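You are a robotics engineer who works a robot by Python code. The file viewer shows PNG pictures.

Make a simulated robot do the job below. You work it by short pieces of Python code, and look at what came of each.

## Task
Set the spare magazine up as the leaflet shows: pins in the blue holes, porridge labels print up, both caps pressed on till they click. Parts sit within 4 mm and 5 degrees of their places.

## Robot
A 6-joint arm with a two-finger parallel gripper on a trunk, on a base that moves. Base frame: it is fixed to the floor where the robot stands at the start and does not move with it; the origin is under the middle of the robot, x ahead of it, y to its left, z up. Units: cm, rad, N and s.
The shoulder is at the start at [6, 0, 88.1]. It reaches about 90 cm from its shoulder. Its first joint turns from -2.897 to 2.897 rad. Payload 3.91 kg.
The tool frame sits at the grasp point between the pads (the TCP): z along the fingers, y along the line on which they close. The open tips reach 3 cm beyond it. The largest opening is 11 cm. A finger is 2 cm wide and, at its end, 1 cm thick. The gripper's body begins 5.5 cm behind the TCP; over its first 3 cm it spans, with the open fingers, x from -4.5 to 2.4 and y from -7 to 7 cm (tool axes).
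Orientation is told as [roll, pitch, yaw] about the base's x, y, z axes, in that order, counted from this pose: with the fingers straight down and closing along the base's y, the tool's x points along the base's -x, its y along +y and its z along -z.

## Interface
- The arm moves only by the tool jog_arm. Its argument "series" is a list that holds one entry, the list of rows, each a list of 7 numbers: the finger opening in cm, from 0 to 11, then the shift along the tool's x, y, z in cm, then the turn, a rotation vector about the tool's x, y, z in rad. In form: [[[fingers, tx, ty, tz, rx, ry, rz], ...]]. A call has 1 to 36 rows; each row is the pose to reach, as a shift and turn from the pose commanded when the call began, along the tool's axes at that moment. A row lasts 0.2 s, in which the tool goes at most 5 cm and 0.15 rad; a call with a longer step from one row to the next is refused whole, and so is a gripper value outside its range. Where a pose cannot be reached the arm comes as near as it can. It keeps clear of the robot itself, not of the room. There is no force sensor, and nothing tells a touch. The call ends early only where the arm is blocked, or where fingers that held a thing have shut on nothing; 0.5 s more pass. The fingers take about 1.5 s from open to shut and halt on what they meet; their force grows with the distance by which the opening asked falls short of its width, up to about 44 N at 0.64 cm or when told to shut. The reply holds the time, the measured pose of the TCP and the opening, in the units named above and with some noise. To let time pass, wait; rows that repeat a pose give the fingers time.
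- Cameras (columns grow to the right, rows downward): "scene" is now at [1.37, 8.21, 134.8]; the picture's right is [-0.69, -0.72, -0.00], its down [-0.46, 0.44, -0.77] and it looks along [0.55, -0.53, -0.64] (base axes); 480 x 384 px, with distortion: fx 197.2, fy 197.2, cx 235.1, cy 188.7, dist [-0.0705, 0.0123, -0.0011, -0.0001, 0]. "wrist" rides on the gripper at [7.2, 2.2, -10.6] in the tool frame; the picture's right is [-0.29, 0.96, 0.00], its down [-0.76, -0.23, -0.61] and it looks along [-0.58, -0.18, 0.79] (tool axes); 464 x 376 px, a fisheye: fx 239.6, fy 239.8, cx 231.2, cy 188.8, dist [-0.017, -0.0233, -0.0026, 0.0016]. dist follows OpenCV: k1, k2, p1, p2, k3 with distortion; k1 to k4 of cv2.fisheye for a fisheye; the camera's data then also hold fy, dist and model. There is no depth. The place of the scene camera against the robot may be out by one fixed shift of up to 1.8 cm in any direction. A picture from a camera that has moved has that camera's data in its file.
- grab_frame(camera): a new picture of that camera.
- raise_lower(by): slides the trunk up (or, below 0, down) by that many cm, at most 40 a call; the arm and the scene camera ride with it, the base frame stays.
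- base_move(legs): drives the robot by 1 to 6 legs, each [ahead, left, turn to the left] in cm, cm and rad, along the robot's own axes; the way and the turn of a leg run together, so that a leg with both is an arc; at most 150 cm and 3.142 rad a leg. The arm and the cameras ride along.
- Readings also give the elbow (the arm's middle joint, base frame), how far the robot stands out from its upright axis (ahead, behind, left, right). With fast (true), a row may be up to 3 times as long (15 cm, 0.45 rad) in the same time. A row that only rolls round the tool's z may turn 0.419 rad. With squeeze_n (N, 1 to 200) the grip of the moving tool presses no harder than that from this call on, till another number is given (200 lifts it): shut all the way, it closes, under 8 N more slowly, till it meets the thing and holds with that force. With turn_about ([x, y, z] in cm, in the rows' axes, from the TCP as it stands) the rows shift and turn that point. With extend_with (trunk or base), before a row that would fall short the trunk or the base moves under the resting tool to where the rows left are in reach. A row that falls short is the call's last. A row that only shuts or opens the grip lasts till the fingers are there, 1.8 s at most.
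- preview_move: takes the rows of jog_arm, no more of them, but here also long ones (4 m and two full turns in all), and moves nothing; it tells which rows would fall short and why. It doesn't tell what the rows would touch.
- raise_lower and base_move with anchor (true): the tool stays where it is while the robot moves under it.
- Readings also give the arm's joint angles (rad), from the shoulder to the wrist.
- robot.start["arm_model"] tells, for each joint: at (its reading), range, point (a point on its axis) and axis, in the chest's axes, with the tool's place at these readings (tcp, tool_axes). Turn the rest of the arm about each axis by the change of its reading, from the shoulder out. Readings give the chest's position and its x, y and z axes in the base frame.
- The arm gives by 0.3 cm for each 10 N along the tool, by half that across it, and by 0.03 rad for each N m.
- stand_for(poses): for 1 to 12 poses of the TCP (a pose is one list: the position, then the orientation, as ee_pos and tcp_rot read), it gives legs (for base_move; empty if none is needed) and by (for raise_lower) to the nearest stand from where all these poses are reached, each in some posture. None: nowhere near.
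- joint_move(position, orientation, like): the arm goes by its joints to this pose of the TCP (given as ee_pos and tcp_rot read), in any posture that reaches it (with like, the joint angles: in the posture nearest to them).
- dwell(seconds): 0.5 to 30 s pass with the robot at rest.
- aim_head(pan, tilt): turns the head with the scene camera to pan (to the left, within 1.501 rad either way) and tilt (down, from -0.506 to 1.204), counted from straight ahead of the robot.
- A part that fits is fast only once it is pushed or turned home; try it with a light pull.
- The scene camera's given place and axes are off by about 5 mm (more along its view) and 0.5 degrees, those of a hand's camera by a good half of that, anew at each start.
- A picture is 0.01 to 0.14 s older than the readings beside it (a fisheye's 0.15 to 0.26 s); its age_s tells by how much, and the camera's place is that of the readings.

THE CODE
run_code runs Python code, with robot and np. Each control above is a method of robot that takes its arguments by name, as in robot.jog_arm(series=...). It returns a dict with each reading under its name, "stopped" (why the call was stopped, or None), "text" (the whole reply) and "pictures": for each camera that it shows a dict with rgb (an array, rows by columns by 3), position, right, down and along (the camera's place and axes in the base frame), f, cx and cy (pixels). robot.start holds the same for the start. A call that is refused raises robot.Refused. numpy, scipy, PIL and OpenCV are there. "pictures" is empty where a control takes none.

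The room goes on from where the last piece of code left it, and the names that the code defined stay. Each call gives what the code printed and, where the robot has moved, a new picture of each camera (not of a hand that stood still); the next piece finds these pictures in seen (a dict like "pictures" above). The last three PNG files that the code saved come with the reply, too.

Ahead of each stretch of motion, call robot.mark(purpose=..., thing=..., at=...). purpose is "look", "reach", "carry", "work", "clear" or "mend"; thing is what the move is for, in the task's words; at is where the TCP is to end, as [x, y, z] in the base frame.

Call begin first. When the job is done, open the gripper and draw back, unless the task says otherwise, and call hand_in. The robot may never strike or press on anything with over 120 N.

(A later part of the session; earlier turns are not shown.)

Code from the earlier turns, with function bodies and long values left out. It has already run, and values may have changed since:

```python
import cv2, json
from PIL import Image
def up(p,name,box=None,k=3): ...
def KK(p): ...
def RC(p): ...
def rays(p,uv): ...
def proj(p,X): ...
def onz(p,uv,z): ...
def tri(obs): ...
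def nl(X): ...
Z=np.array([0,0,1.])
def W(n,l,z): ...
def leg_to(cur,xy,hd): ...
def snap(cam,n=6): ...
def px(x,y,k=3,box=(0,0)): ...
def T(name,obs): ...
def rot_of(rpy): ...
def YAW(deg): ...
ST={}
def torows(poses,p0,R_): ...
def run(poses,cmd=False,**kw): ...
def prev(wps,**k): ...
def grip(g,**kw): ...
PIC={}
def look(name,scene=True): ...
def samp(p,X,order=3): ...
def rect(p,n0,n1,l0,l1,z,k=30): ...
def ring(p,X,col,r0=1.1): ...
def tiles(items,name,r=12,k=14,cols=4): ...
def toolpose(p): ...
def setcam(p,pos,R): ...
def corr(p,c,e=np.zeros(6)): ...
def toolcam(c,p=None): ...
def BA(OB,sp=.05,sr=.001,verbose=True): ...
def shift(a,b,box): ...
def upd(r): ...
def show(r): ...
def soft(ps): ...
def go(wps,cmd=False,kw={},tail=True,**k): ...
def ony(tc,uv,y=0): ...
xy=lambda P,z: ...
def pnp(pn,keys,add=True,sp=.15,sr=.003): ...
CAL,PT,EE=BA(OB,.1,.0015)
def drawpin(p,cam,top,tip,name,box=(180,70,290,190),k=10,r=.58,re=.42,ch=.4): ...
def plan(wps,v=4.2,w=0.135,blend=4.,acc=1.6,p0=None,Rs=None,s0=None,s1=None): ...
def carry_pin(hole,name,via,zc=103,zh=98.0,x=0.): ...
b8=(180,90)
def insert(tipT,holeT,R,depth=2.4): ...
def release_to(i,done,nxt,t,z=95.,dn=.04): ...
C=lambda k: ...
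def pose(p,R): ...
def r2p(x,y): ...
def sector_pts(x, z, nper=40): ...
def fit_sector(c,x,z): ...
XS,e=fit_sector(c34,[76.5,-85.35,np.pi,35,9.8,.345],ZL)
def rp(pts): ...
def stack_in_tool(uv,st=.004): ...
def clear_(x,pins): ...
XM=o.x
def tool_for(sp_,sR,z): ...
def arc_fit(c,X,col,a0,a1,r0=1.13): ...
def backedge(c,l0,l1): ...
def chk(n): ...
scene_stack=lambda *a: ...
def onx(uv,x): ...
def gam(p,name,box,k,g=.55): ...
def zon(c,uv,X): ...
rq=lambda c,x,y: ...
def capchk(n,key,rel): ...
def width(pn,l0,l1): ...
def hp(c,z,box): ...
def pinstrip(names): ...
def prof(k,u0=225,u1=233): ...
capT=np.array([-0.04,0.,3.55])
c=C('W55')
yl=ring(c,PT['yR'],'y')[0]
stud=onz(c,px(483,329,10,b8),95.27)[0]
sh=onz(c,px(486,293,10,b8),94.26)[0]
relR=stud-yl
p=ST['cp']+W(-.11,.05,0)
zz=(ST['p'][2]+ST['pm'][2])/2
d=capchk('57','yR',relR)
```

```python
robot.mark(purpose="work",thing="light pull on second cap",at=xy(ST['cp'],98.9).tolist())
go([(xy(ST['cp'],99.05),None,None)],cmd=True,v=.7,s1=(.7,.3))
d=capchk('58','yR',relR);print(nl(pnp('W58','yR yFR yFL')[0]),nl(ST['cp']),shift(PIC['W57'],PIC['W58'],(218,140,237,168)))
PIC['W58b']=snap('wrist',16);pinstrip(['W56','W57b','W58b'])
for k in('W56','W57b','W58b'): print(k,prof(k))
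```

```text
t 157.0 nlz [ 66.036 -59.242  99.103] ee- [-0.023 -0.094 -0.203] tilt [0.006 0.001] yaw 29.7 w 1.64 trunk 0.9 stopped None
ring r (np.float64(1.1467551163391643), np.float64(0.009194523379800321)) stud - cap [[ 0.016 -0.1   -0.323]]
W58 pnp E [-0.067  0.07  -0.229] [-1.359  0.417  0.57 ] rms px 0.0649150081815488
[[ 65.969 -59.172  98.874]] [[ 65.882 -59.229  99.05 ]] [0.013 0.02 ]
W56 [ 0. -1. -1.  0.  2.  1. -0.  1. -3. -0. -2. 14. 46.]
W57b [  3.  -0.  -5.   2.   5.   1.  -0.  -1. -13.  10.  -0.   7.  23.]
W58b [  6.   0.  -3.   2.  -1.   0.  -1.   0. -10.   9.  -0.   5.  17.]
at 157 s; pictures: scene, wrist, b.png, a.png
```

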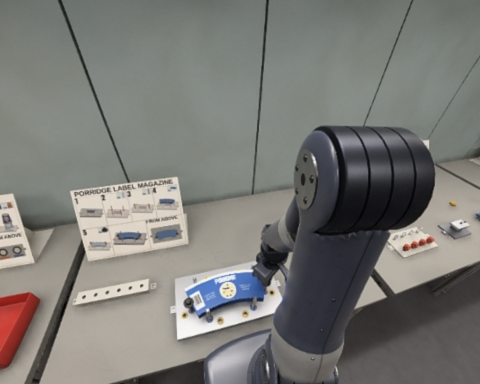

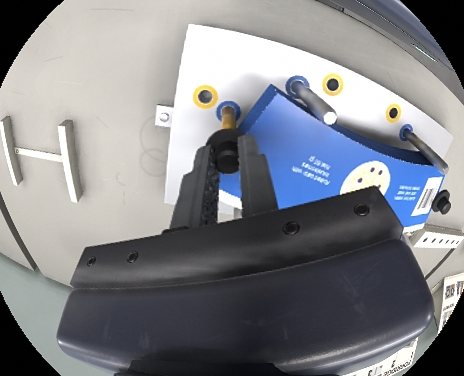

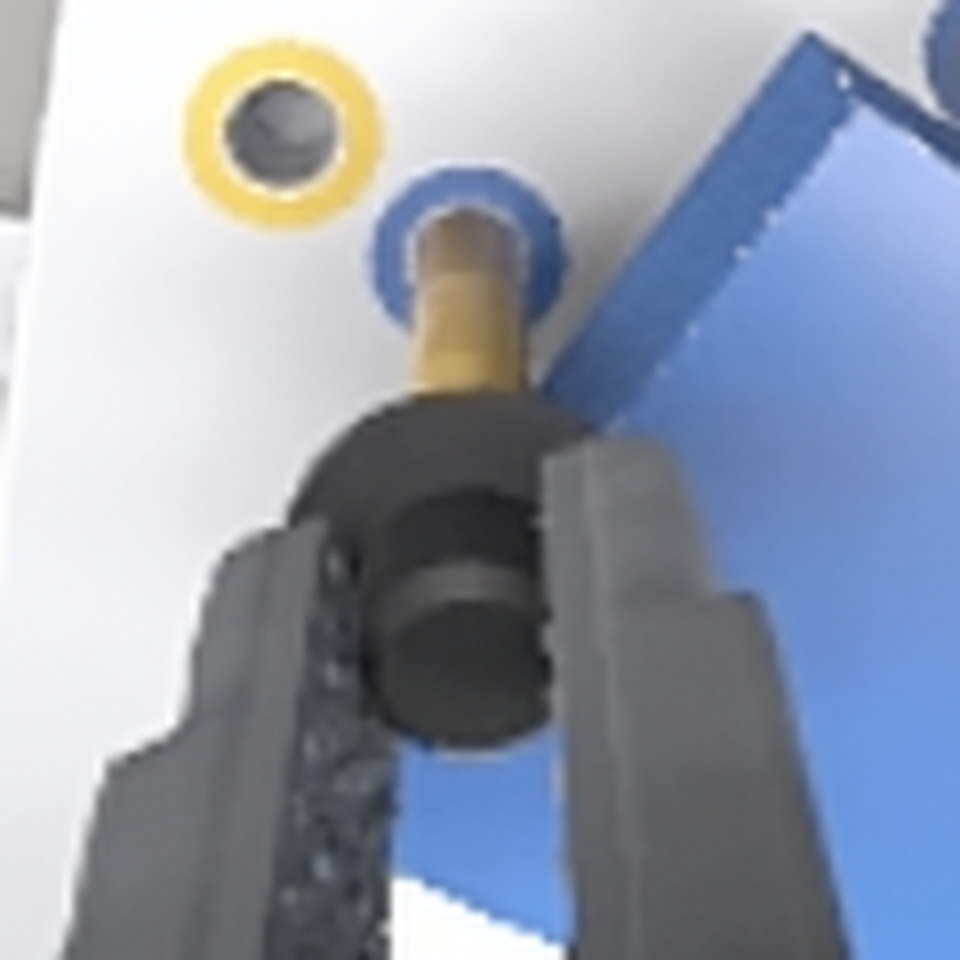

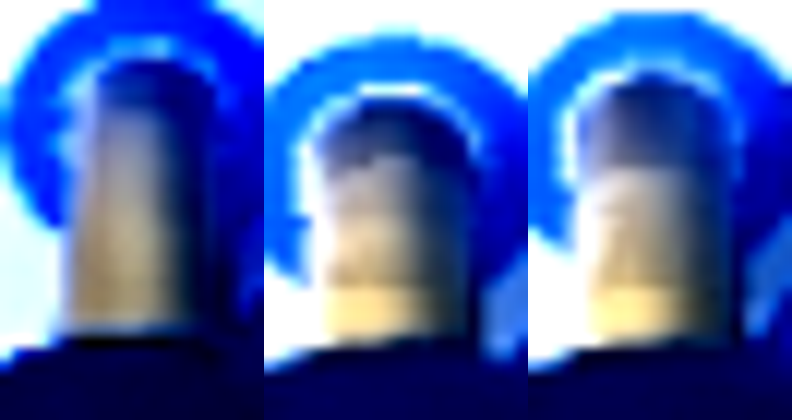

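```python
robot.mark(purpose="work",thing="seat right brass pin with its cap",at=xy(ST['cp'],98.15).tolist())
go([(xy(ST['cp']+W(0,-.05,0),98.05),None,None)],cmd=True,v=.45,tail=False)
robot.mark(purpose="clear",thing="second cap and finished magazine",at=W(68,-62,113).tolist())
grip(5.0)
go([(xy(ST['cp'],104),None,6.),(W(68,-62,113),None,11.)],cmd=True,v=3.,blend=3,s0=(1.5,1.),s1=(.3,.6))
up(look('59'),'a.png');up(PIC['S59'],'b.png',(160,240,300,350),8)
t,R,c59=pnp('W59','yR yFR yFL')
im=rect(c59,56,78,-64,-29,94.28,36).copy()
P,_,_=sector_pts(np.r_[XM,XS[3:]],94.28)
def mk(X,col):
    q=nl(onz(c59,proj(c59,X),94.28))
    for a in q: cv2.drawMarker(im,(int(round((-29-a[1])*36)),int(round((78-a[0])*36))),col,cv2.MARKER_CROSS,7,1)
mk(P,(255,0,0));mk([xy(PT[k],96.2) for k in('bFL','bFR','bBL','bBR')],(255,0,0));mk([xy(PT[k],96.4) for k in('bL','bR')],(255,255,0))
Image.fromarray((((im/255.)**.7)*255).astype(np.uint8)).save('c.png')
```

```text
t 157.9 nlz [ 66.045 -59.228  98.18 ] ee- [-0.032 -0.064  0.1  ] tilt [0.005 0.004] yaw 29.78 w 1.64 trunk 0.9 stopped None
t 158.7 nlz [ 66.035 -59.201  97.929] ee- [ 0.026 -0.19  -0.029] tilt [ 0.004 -0.006] yaw 29.63 w 5.02 trunk 0.9 stopped None
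t 161.2 nlz [ 68.045 -62.053 112.86 ] ee- [ 0.045 -0.03  -0.03 ] tilt [0.006 0.001] yaw 29.74 w 10.9 trunk 0.9 stopped None
W59 pnp E [-0.021  0.062 -0.031] [ 0.17   0.043 -0.612] rms px 0.04134917283582425
at 161 s; pictures: scene, wrist, a.png, b.png, c.png
```

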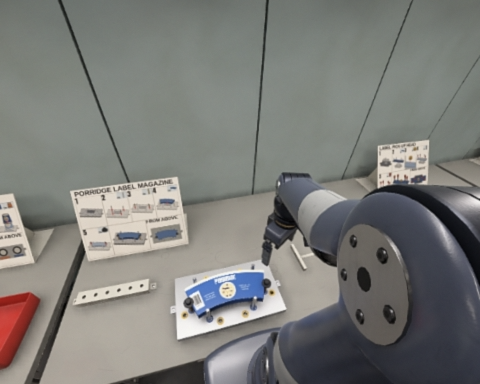

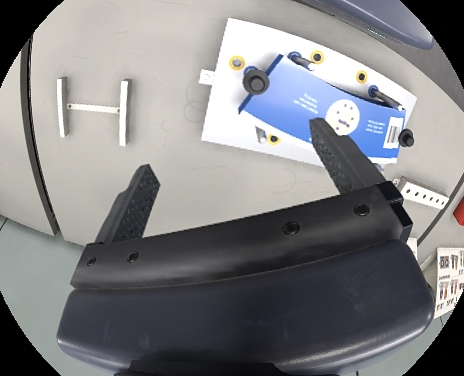

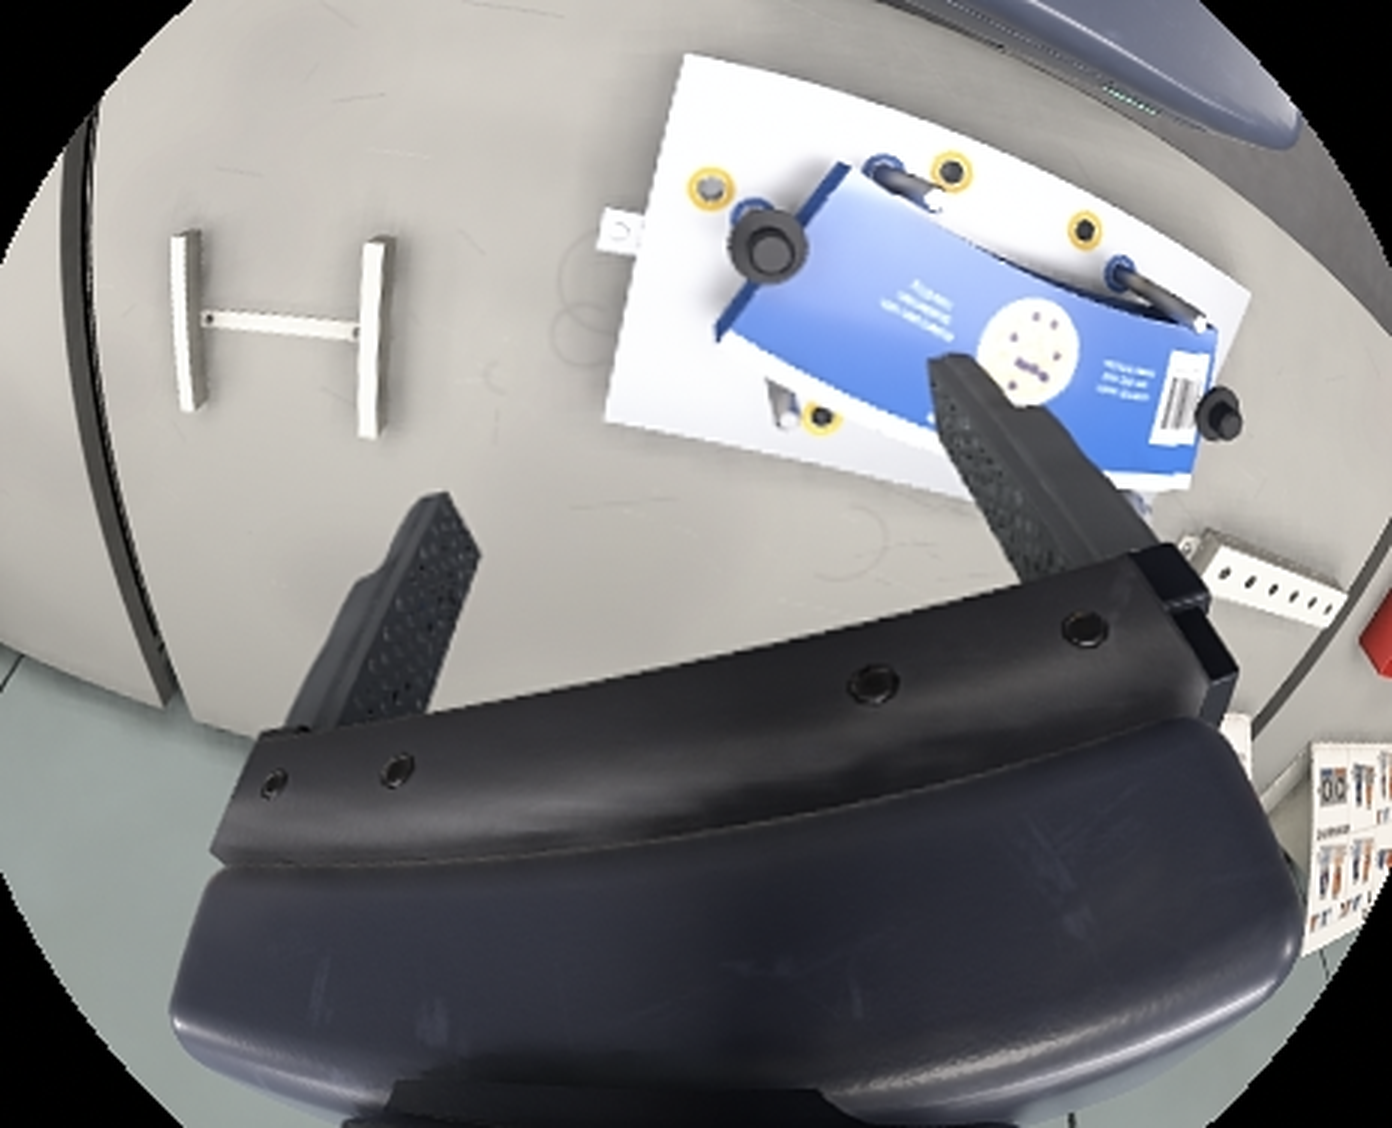

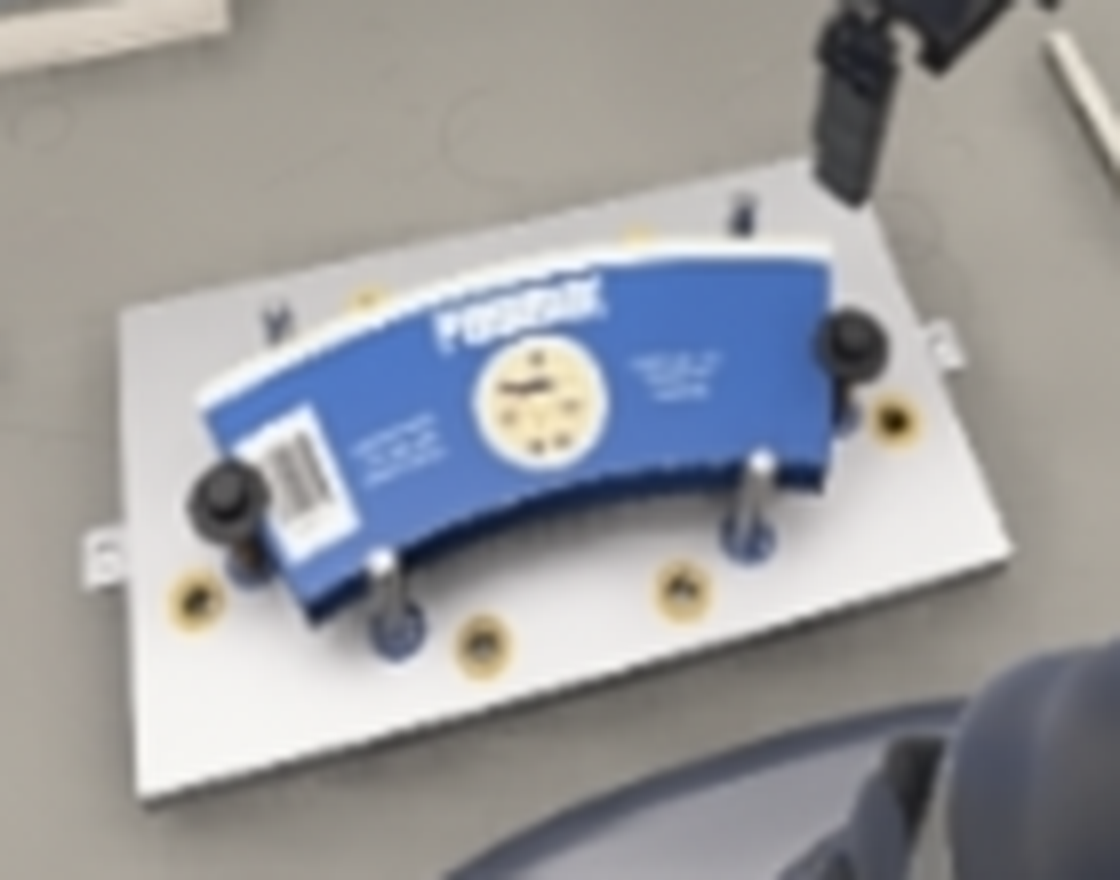

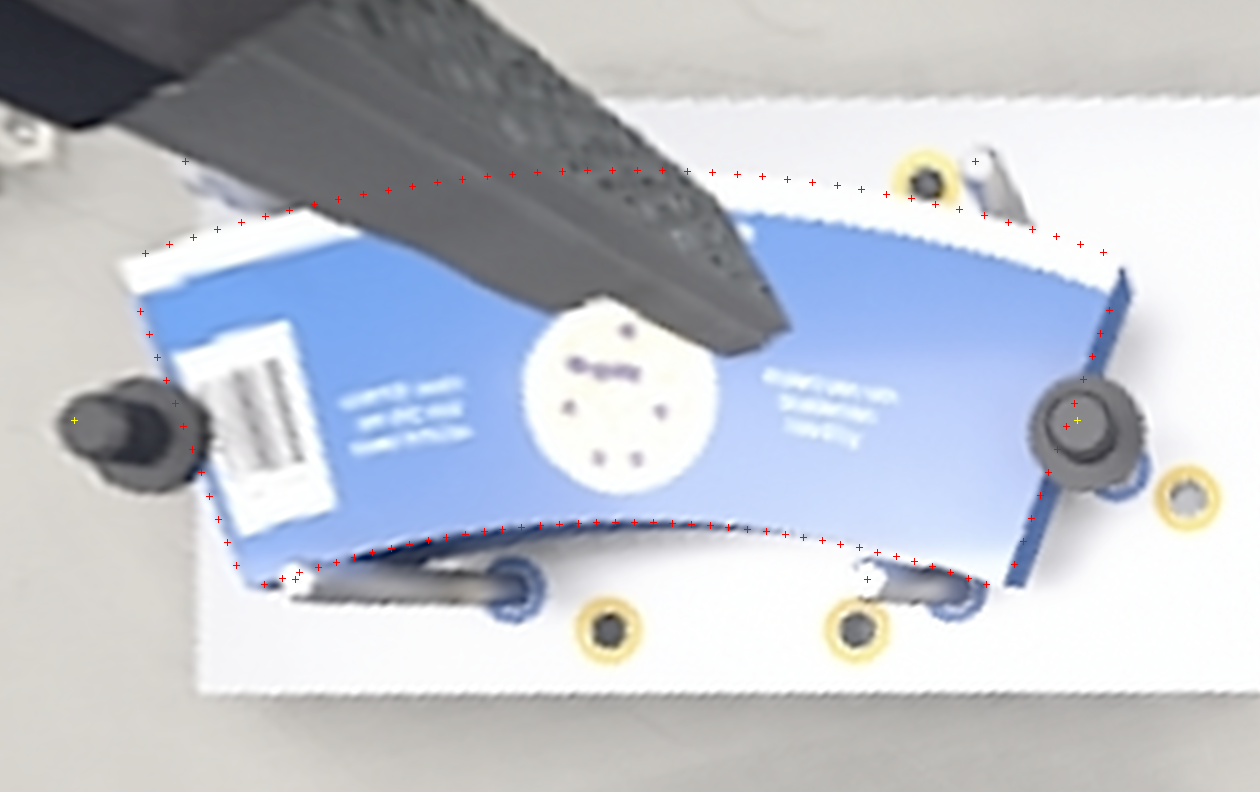

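```python
c52=pnp('W52','yL')[2];c55=pnp('W55','yR yFR yFL')[2]
q=lambda x,y:proj(c59,W(78-y/36,-29-x/36,94.28))[0]
X=T('left cap top',[(c52,px(498,573,10,(180,80))),(c55,px(1272,551)),(c59,q(94,425))]);print('off',nl(X-PT['bL']))
print('right cap off',nl(onz(c59,q(1077,421),X[2])[0]-PT['bR']))
print('flange dia right',(1145-1028)/36*(c59['position'][2]-94.7)/(c59['position'][2]-94.28),'left',np.linalg.norm(np.diff(onz(c52,[px(297,490,10,(180,80)),px(696,490,10,(180,80))],94.7),axis=0)))
```

```text
W52 pnp E [ 0.05   0.081 -0.022] [ 0.25  -0.42  -0.076] rms px 0.01240465166530075
W55 pnp E [-0.009  0.023 -0.223] [-1.3    0.215  0.513] rms px 0.05941054592357198
left cap top [ 65.871 -33.549  96.015] [[-0.0, -0.0], [0.1, 0.1], [-0.1, -0.0]]
off [[-0.044 -0.11   7.845]]
right cap off [[0.039 0.067 7.85 ]]
flange dia right 3.20295971843928 left 3.1441858656166857
at 161 s; pictures: none, as the robot has not moved
```

Request:
hand_in()

```text
Handed in.
```

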